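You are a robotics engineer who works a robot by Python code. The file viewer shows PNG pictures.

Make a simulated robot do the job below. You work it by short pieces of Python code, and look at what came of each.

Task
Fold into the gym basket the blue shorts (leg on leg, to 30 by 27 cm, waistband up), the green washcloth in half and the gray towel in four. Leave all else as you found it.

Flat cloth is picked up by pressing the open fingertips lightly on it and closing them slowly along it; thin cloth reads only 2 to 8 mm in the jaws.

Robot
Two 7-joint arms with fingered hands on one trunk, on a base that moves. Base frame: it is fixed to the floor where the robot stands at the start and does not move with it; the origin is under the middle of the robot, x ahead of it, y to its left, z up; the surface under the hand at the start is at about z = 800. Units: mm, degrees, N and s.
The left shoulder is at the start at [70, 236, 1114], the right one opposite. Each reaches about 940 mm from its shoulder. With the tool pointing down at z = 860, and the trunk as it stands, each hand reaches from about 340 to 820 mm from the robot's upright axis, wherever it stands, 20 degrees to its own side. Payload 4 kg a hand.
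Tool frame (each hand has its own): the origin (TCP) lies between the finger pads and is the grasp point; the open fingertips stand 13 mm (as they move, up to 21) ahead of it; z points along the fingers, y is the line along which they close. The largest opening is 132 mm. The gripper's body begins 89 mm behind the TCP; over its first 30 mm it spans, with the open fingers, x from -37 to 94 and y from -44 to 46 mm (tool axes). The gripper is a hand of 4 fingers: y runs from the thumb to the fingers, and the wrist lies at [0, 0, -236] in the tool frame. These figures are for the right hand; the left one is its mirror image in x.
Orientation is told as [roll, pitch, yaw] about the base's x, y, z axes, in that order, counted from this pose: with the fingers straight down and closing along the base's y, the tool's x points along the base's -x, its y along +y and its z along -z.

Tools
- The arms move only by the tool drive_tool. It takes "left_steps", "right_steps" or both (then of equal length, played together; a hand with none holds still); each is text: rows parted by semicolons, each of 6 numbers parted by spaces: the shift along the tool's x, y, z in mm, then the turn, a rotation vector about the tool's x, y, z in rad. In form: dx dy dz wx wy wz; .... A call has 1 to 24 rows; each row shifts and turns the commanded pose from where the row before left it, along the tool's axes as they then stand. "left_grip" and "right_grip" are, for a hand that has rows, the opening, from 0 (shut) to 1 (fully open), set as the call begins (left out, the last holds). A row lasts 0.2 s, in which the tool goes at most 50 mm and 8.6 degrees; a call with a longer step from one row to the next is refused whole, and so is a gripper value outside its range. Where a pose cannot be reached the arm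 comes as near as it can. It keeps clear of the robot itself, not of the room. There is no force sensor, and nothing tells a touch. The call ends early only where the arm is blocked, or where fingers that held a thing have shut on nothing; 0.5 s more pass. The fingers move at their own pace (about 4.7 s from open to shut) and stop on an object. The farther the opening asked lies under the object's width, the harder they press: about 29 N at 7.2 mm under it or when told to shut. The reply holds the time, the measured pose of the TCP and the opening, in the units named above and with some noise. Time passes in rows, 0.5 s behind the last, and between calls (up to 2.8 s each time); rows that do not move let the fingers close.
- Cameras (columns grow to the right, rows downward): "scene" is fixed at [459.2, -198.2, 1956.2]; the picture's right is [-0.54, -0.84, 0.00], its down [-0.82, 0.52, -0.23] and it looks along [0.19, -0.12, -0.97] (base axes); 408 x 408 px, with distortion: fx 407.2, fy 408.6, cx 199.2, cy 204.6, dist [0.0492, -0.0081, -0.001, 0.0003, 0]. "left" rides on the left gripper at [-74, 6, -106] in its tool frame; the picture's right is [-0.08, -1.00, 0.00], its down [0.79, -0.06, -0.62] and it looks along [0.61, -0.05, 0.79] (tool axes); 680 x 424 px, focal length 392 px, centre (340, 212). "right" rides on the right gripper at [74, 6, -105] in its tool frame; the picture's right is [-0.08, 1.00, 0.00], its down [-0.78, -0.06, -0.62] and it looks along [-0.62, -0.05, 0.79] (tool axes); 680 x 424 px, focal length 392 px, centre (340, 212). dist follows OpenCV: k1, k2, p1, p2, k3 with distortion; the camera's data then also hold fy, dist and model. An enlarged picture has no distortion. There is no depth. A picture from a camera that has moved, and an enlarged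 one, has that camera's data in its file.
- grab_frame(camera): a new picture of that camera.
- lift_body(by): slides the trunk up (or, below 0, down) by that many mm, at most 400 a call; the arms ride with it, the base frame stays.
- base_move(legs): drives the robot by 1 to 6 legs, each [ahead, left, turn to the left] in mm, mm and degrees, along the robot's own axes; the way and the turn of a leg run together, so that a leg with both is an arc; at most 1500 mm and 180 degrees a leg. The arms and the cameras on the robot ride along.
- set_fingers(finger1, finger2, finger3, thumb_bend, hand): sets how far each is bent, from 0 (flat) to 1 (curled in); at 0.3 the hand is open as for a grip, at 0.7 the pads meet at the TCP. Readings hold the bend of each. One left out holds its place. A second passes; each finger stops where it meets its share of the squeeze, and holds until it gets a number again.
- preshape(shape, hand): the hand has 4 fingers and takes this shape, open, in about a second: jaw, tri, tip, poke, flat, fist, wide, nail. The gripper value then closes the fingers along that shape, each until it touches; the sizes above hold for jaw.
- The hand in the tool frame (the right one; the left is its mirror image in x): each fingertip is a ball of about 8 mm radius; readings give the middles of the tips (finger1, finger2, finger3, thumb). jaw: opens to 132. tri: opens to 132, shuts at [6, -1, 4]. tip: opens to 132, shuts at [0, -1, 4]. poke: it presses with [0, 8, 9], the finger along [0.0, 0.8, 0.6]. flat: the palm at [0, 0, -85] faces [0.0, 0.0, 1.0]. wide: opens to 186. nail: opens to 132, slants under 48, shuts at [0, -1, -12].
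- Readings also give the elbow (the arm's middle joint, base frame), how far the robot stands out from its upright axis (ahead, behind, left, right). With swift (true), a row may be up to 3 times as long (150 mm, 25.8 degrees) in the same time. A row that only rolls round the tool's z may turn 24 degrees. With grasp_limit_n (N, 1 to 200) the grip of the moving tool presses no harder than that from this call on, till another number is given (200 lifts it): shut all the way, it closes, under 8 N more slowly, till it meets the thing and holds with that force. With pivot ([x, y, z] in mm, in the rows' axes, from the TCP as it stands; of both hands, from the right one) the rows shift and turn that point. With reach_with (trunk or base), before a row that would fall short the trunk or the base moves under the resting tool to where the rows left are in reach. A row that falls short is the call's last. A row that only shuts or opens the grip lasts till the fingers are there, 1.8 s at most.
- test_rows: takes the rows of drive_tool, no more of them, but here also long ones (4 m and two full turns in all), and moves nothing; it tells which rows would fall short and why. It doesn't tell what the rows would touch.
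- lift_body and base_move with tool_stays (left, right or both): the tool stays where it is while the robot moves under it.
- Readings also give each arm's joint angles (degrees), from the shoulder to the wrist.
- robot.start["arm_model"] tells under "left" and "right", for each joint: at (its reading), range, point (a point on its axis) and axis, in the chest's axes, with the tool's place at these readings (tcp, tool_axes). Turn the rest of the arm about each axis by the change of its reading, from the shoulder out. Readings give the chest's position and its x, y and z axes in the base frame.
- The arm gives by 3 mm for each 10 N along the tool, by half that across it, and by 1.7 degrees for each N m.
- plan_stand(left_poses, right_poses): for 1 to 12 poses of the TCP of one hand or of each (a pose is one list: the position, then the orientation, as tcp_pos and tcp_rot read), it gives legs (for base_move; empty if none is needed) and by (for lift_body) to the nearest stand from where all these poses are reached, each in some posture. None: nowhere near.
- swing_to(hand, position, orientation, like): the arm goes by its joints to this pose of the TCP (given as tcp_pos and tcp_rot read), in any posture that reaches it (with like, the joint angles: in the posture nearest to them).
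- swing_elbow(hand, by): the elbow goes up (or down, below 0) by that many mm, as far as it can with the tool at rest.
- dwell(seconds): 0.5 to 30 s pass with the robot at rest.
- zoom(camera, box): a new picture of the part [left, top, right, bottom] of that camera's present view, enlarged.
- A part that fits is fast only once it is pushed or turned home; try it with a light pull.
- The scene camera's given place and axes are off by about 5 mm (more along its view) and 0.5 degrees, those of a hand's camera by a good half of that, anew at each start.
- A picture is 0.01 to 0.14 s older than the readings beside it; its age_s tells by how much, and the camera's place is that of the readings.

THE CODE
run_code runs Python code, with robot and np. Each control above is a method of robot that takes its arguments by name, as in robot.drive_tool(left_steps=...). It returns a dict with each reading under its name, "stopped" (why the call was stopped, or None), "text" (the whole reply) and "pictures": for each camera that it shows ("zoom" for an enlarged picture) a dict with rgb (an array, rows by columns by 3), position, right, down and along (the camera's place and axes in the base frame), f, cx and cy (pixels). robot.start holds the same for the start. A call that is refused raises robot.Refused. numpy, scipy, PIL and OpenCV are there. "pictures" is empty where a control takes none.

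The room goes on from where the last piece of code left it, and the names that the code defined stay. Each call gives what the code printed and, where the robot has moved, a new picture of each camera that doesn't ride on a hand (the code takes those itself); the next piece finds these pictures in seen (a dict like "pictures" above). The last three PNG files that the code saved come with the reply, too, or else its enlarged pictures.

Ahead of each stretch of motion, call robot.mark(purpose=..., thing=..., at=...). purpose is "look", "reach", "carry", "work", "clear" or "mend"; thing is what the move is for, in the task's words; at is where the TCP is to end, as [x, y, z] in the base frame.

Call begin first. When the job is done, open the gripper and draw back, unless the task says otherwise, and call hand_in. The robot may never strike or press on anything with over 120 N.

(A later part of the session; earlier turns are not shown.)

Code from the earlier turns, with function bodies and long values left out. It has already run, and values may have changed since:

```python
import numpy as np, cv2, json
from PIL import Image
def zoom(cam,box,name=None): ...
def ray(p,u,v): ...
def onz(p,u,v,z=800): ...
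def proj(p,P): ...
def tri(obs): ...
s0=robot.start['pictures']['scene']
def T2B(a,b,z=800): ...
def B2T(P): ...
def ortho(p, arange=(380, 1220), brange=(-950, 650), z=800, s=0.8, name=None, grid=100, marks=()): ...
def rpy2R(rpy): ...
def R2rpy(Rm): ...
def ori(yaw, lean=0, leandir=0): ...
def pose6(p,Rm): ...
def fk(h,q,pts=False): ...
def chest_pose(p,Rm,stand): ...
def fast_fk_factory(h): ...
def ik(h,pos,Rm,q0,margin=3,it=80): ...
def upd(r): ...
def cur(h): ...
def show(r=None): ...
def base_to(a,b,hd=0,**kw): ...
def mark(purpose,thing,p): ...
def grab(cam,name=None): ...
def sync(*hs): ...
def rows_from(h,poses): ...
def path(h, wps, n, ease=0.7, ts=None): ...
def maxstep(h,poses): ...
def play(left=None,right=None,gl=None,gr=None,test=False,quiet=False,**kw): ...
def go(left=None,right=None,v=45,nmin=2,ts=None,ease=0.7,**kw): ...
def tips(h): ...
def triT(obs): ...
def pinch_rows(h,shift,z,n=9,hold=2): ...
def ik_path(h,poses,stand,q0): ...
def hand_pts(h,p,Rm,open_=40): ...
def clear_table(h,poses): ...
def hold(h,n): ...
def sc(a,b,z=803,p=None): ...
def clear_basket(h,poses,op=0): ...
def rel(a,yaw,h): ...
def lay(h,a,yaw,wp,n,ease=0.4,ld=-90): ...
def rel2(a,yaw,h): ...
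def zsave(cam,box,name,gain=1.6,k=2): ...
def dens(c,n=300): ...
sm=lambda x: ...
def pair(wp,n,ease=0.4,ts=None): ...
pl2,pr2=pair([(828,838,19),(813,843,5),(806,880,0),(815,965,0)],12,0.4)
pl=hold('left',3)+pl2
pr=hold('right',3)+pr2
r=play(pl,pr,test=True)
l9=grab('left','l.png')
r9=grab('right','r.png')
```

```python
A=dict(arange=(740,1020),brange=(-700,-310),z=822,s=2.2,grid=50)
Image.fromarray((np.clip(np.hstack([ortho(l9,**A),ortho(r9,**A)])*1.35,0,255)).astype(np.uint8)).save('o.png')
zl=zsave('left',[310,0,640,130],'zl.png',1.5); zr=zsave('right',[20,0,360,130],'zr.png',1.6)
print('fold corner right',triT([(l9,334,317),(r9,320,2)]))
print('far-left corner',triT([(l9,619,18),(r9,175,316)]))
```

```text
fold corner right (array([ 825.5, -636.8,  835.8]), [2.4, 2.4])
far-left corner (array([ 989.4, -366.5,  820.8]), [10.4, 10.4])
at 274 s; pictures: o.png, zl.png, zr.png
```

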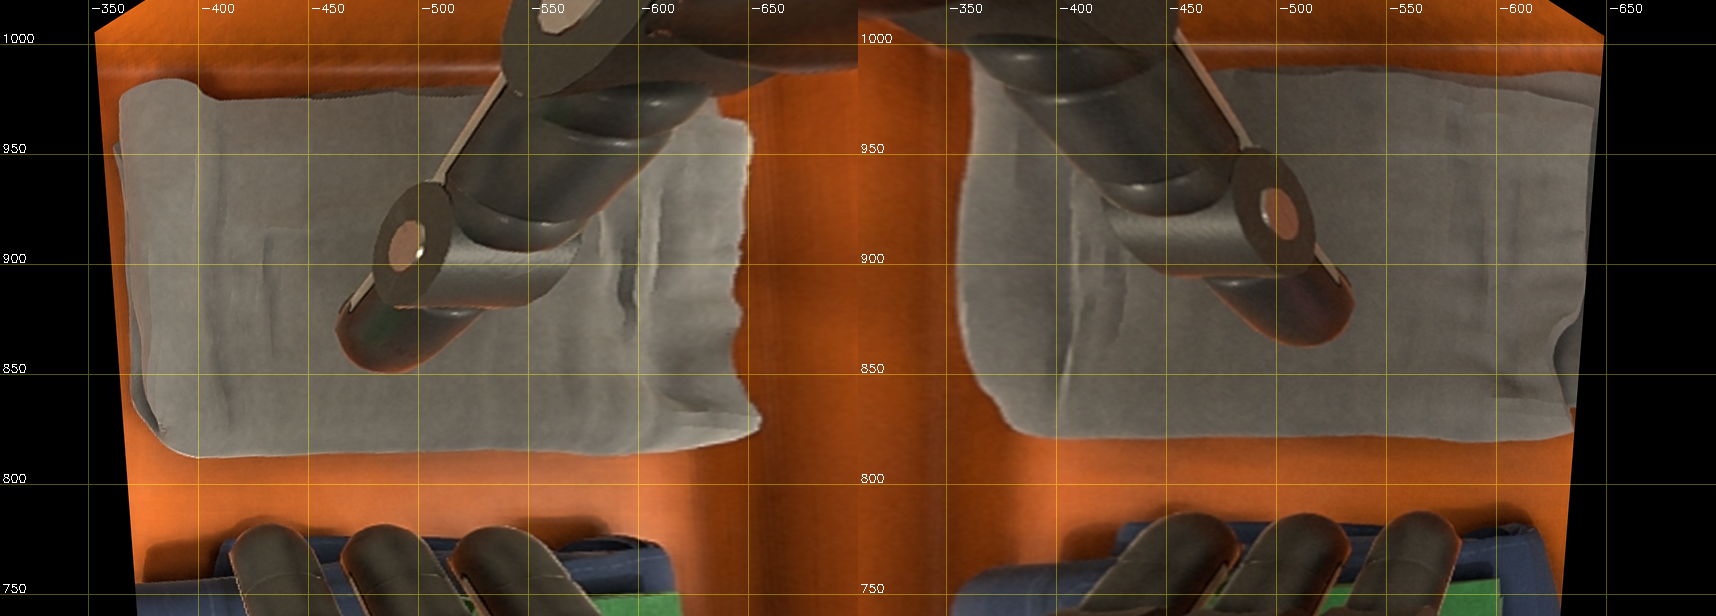

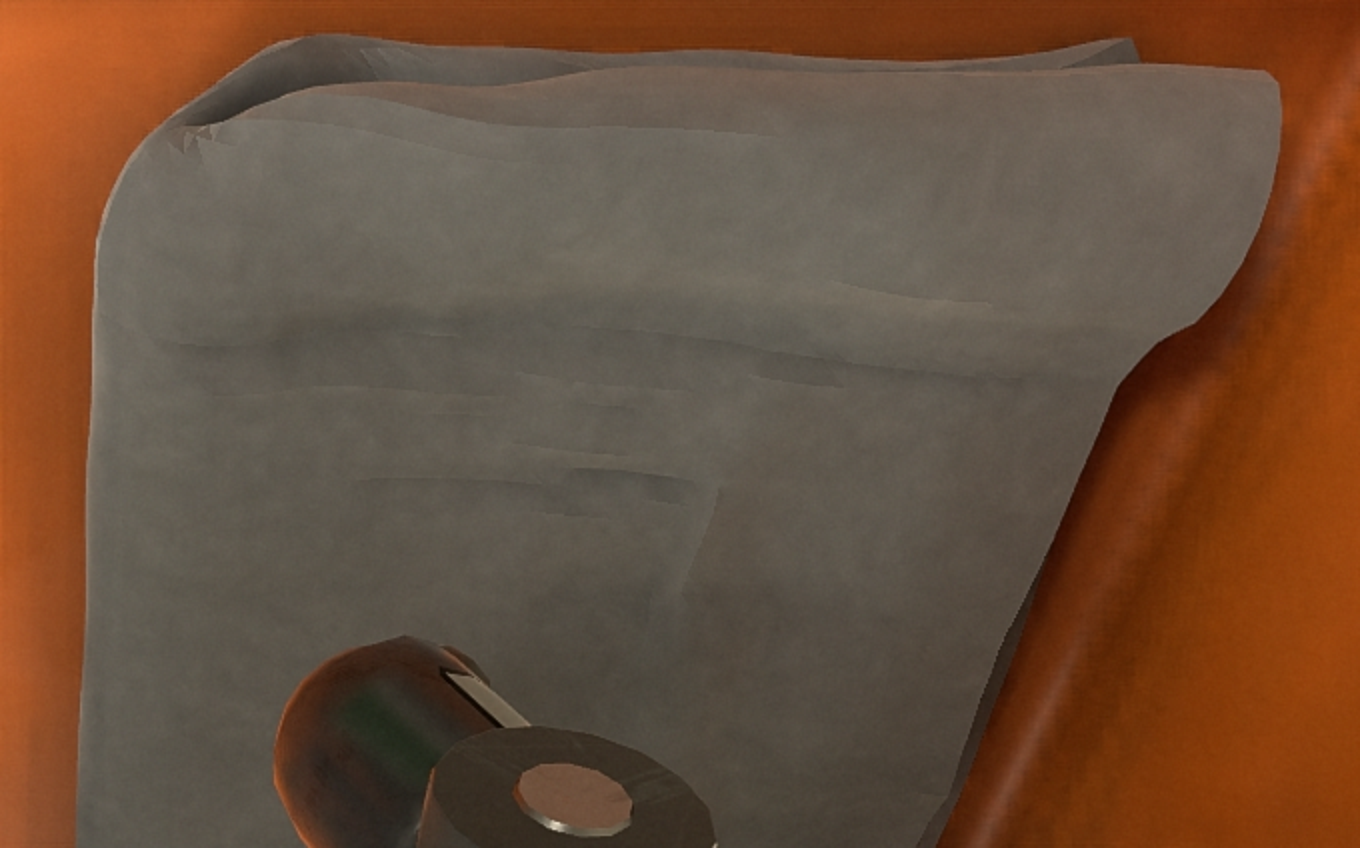

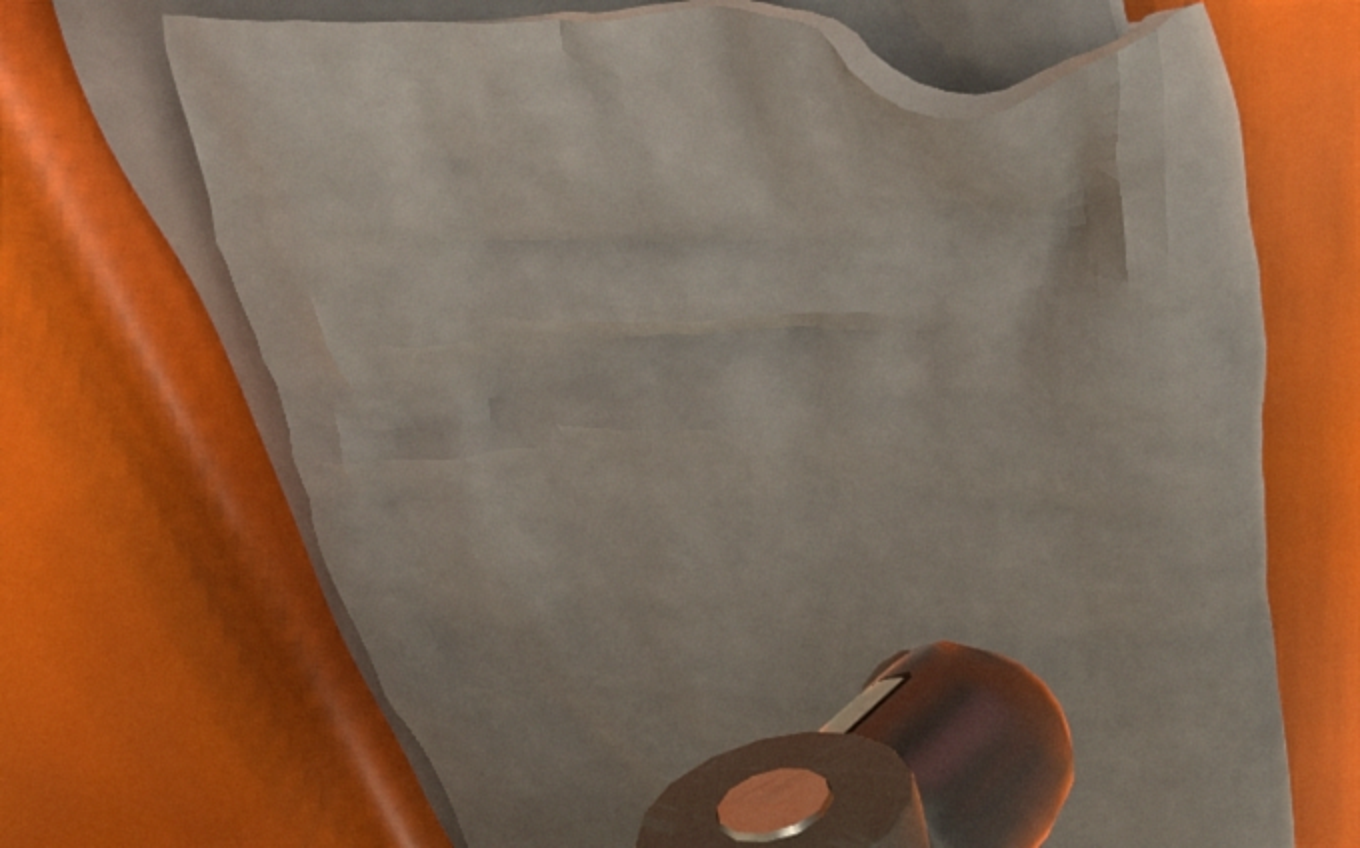

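```python
mark('clear','gym basket',(450,-620,1010))
go([((760,-380,1010),None)],[((760,-620,1010),None)],gl=132,gr=132,nmin=6,quiet=True)
base_to(10,-504,0.8); sync()
zf=zsave('scene',[236,60,408,300],'zf.png',1.3,3)
ortho(zf,arange=(430,1040),brange=(-720,-290),z=822,s=1.8,grid=50,name='o.png')
s2=grab('scene')
d=np.abs(cv2.GaussianBlur(s2['rgb'],(3,3),0).astype(int)-cv2.GaussianBlur(s0['rgb'],(3,3),0).astype(int)).sum(2)
Image.fromarray(np.hstack([s0['rgb'],s2['rgb'],np.repeat(np.clip(d*2,0,255).astype(np.uint8)[...,None],3,2)])).save('cmp.png')
```

```text
left [ 452.6 -382.1 1010.1] z [-0. -0. -1.] y [-1.    0.01 -0.  ] open 131.1 q [118, 29, -112, 122, -71, 17, 0]
right [ 451.  -620.8 1008.8] z [ 0.  0. -1.] y [-1.  0. -0.] open 130.9 q [119, 31, -112, 123, -71, 16, 1]
base [  17. -502.] 0.5 chest z 1261.0 t 278.8
at 279 s; pictures: scene, zf.png, o.png, cmp.png
```

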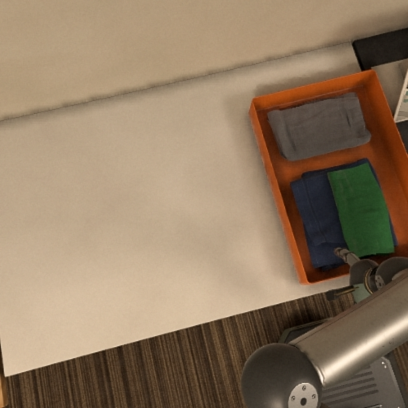

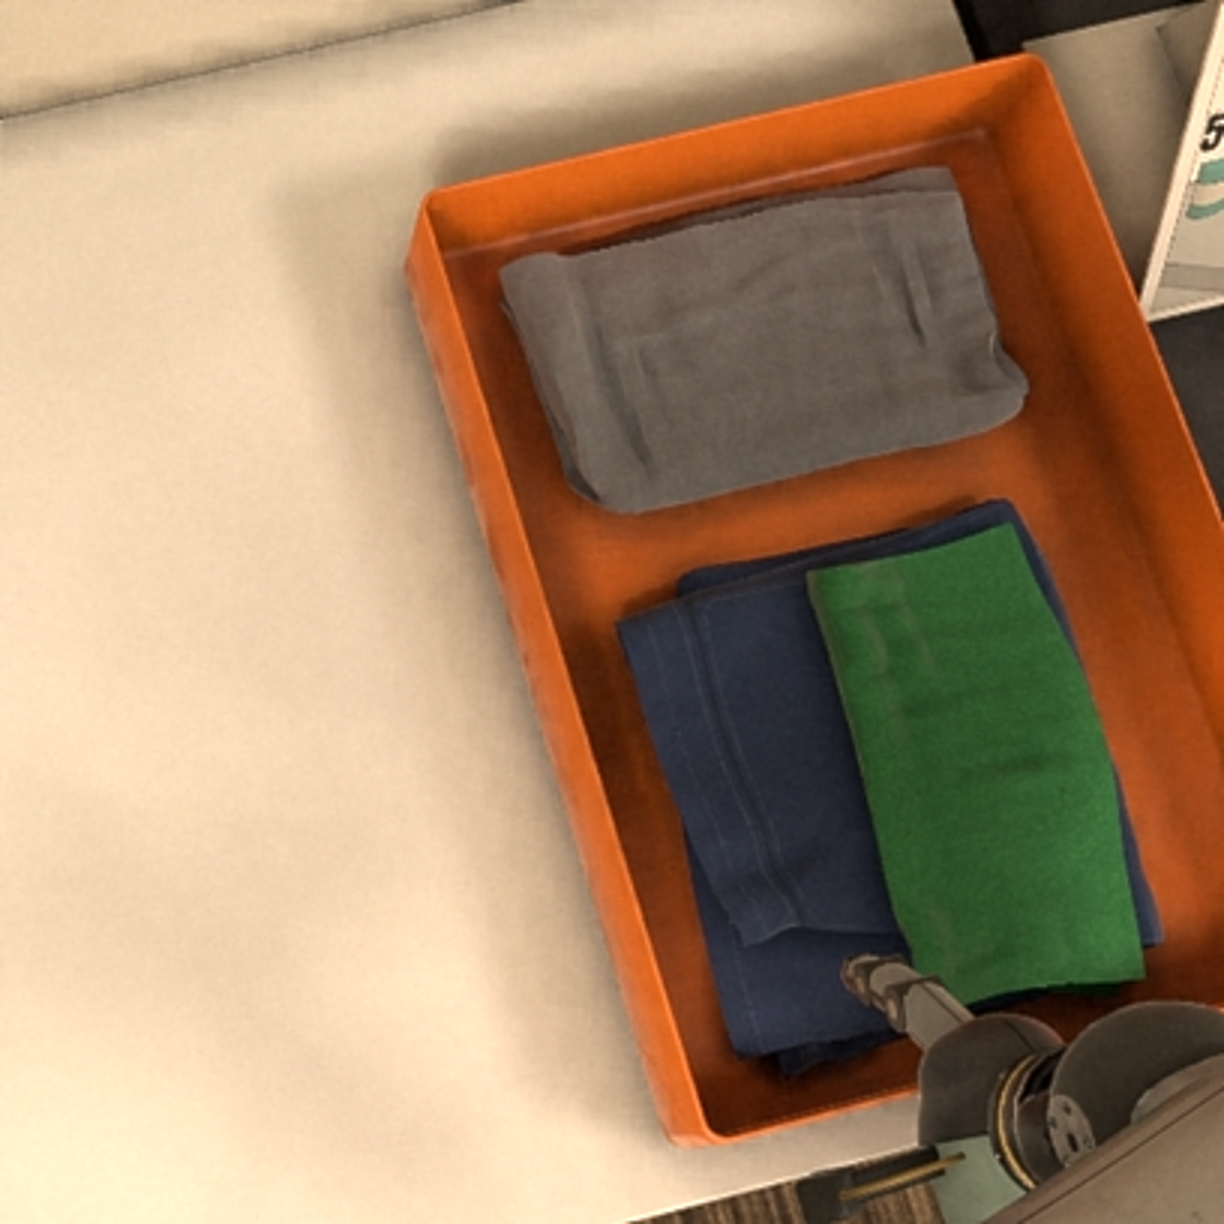

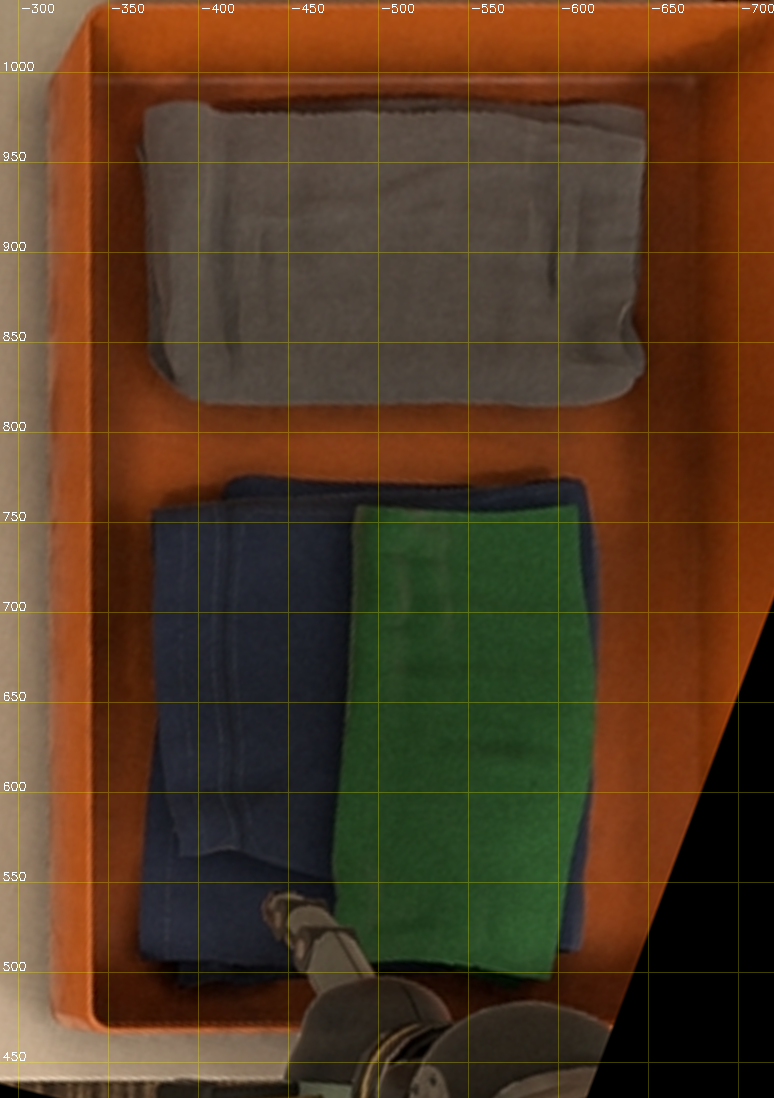

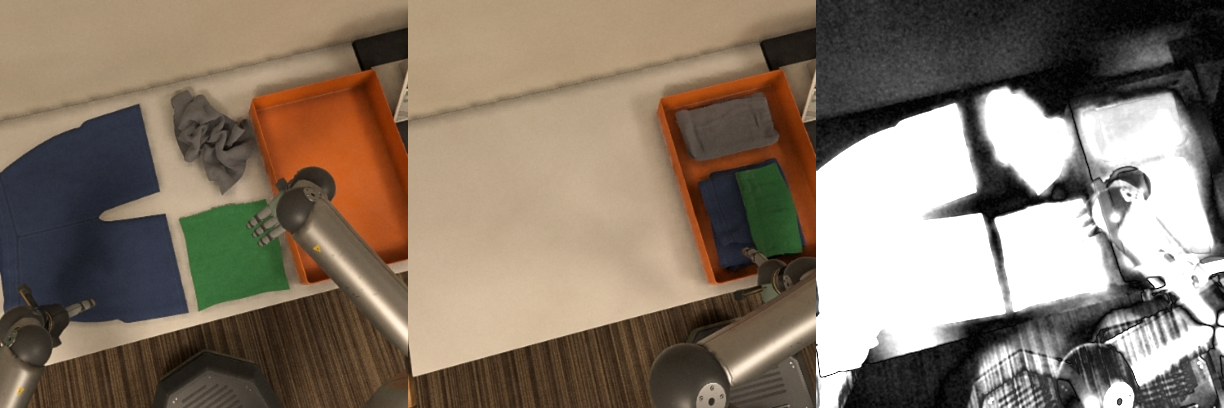

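Request:
hand_in()

```text
Handed in.
```

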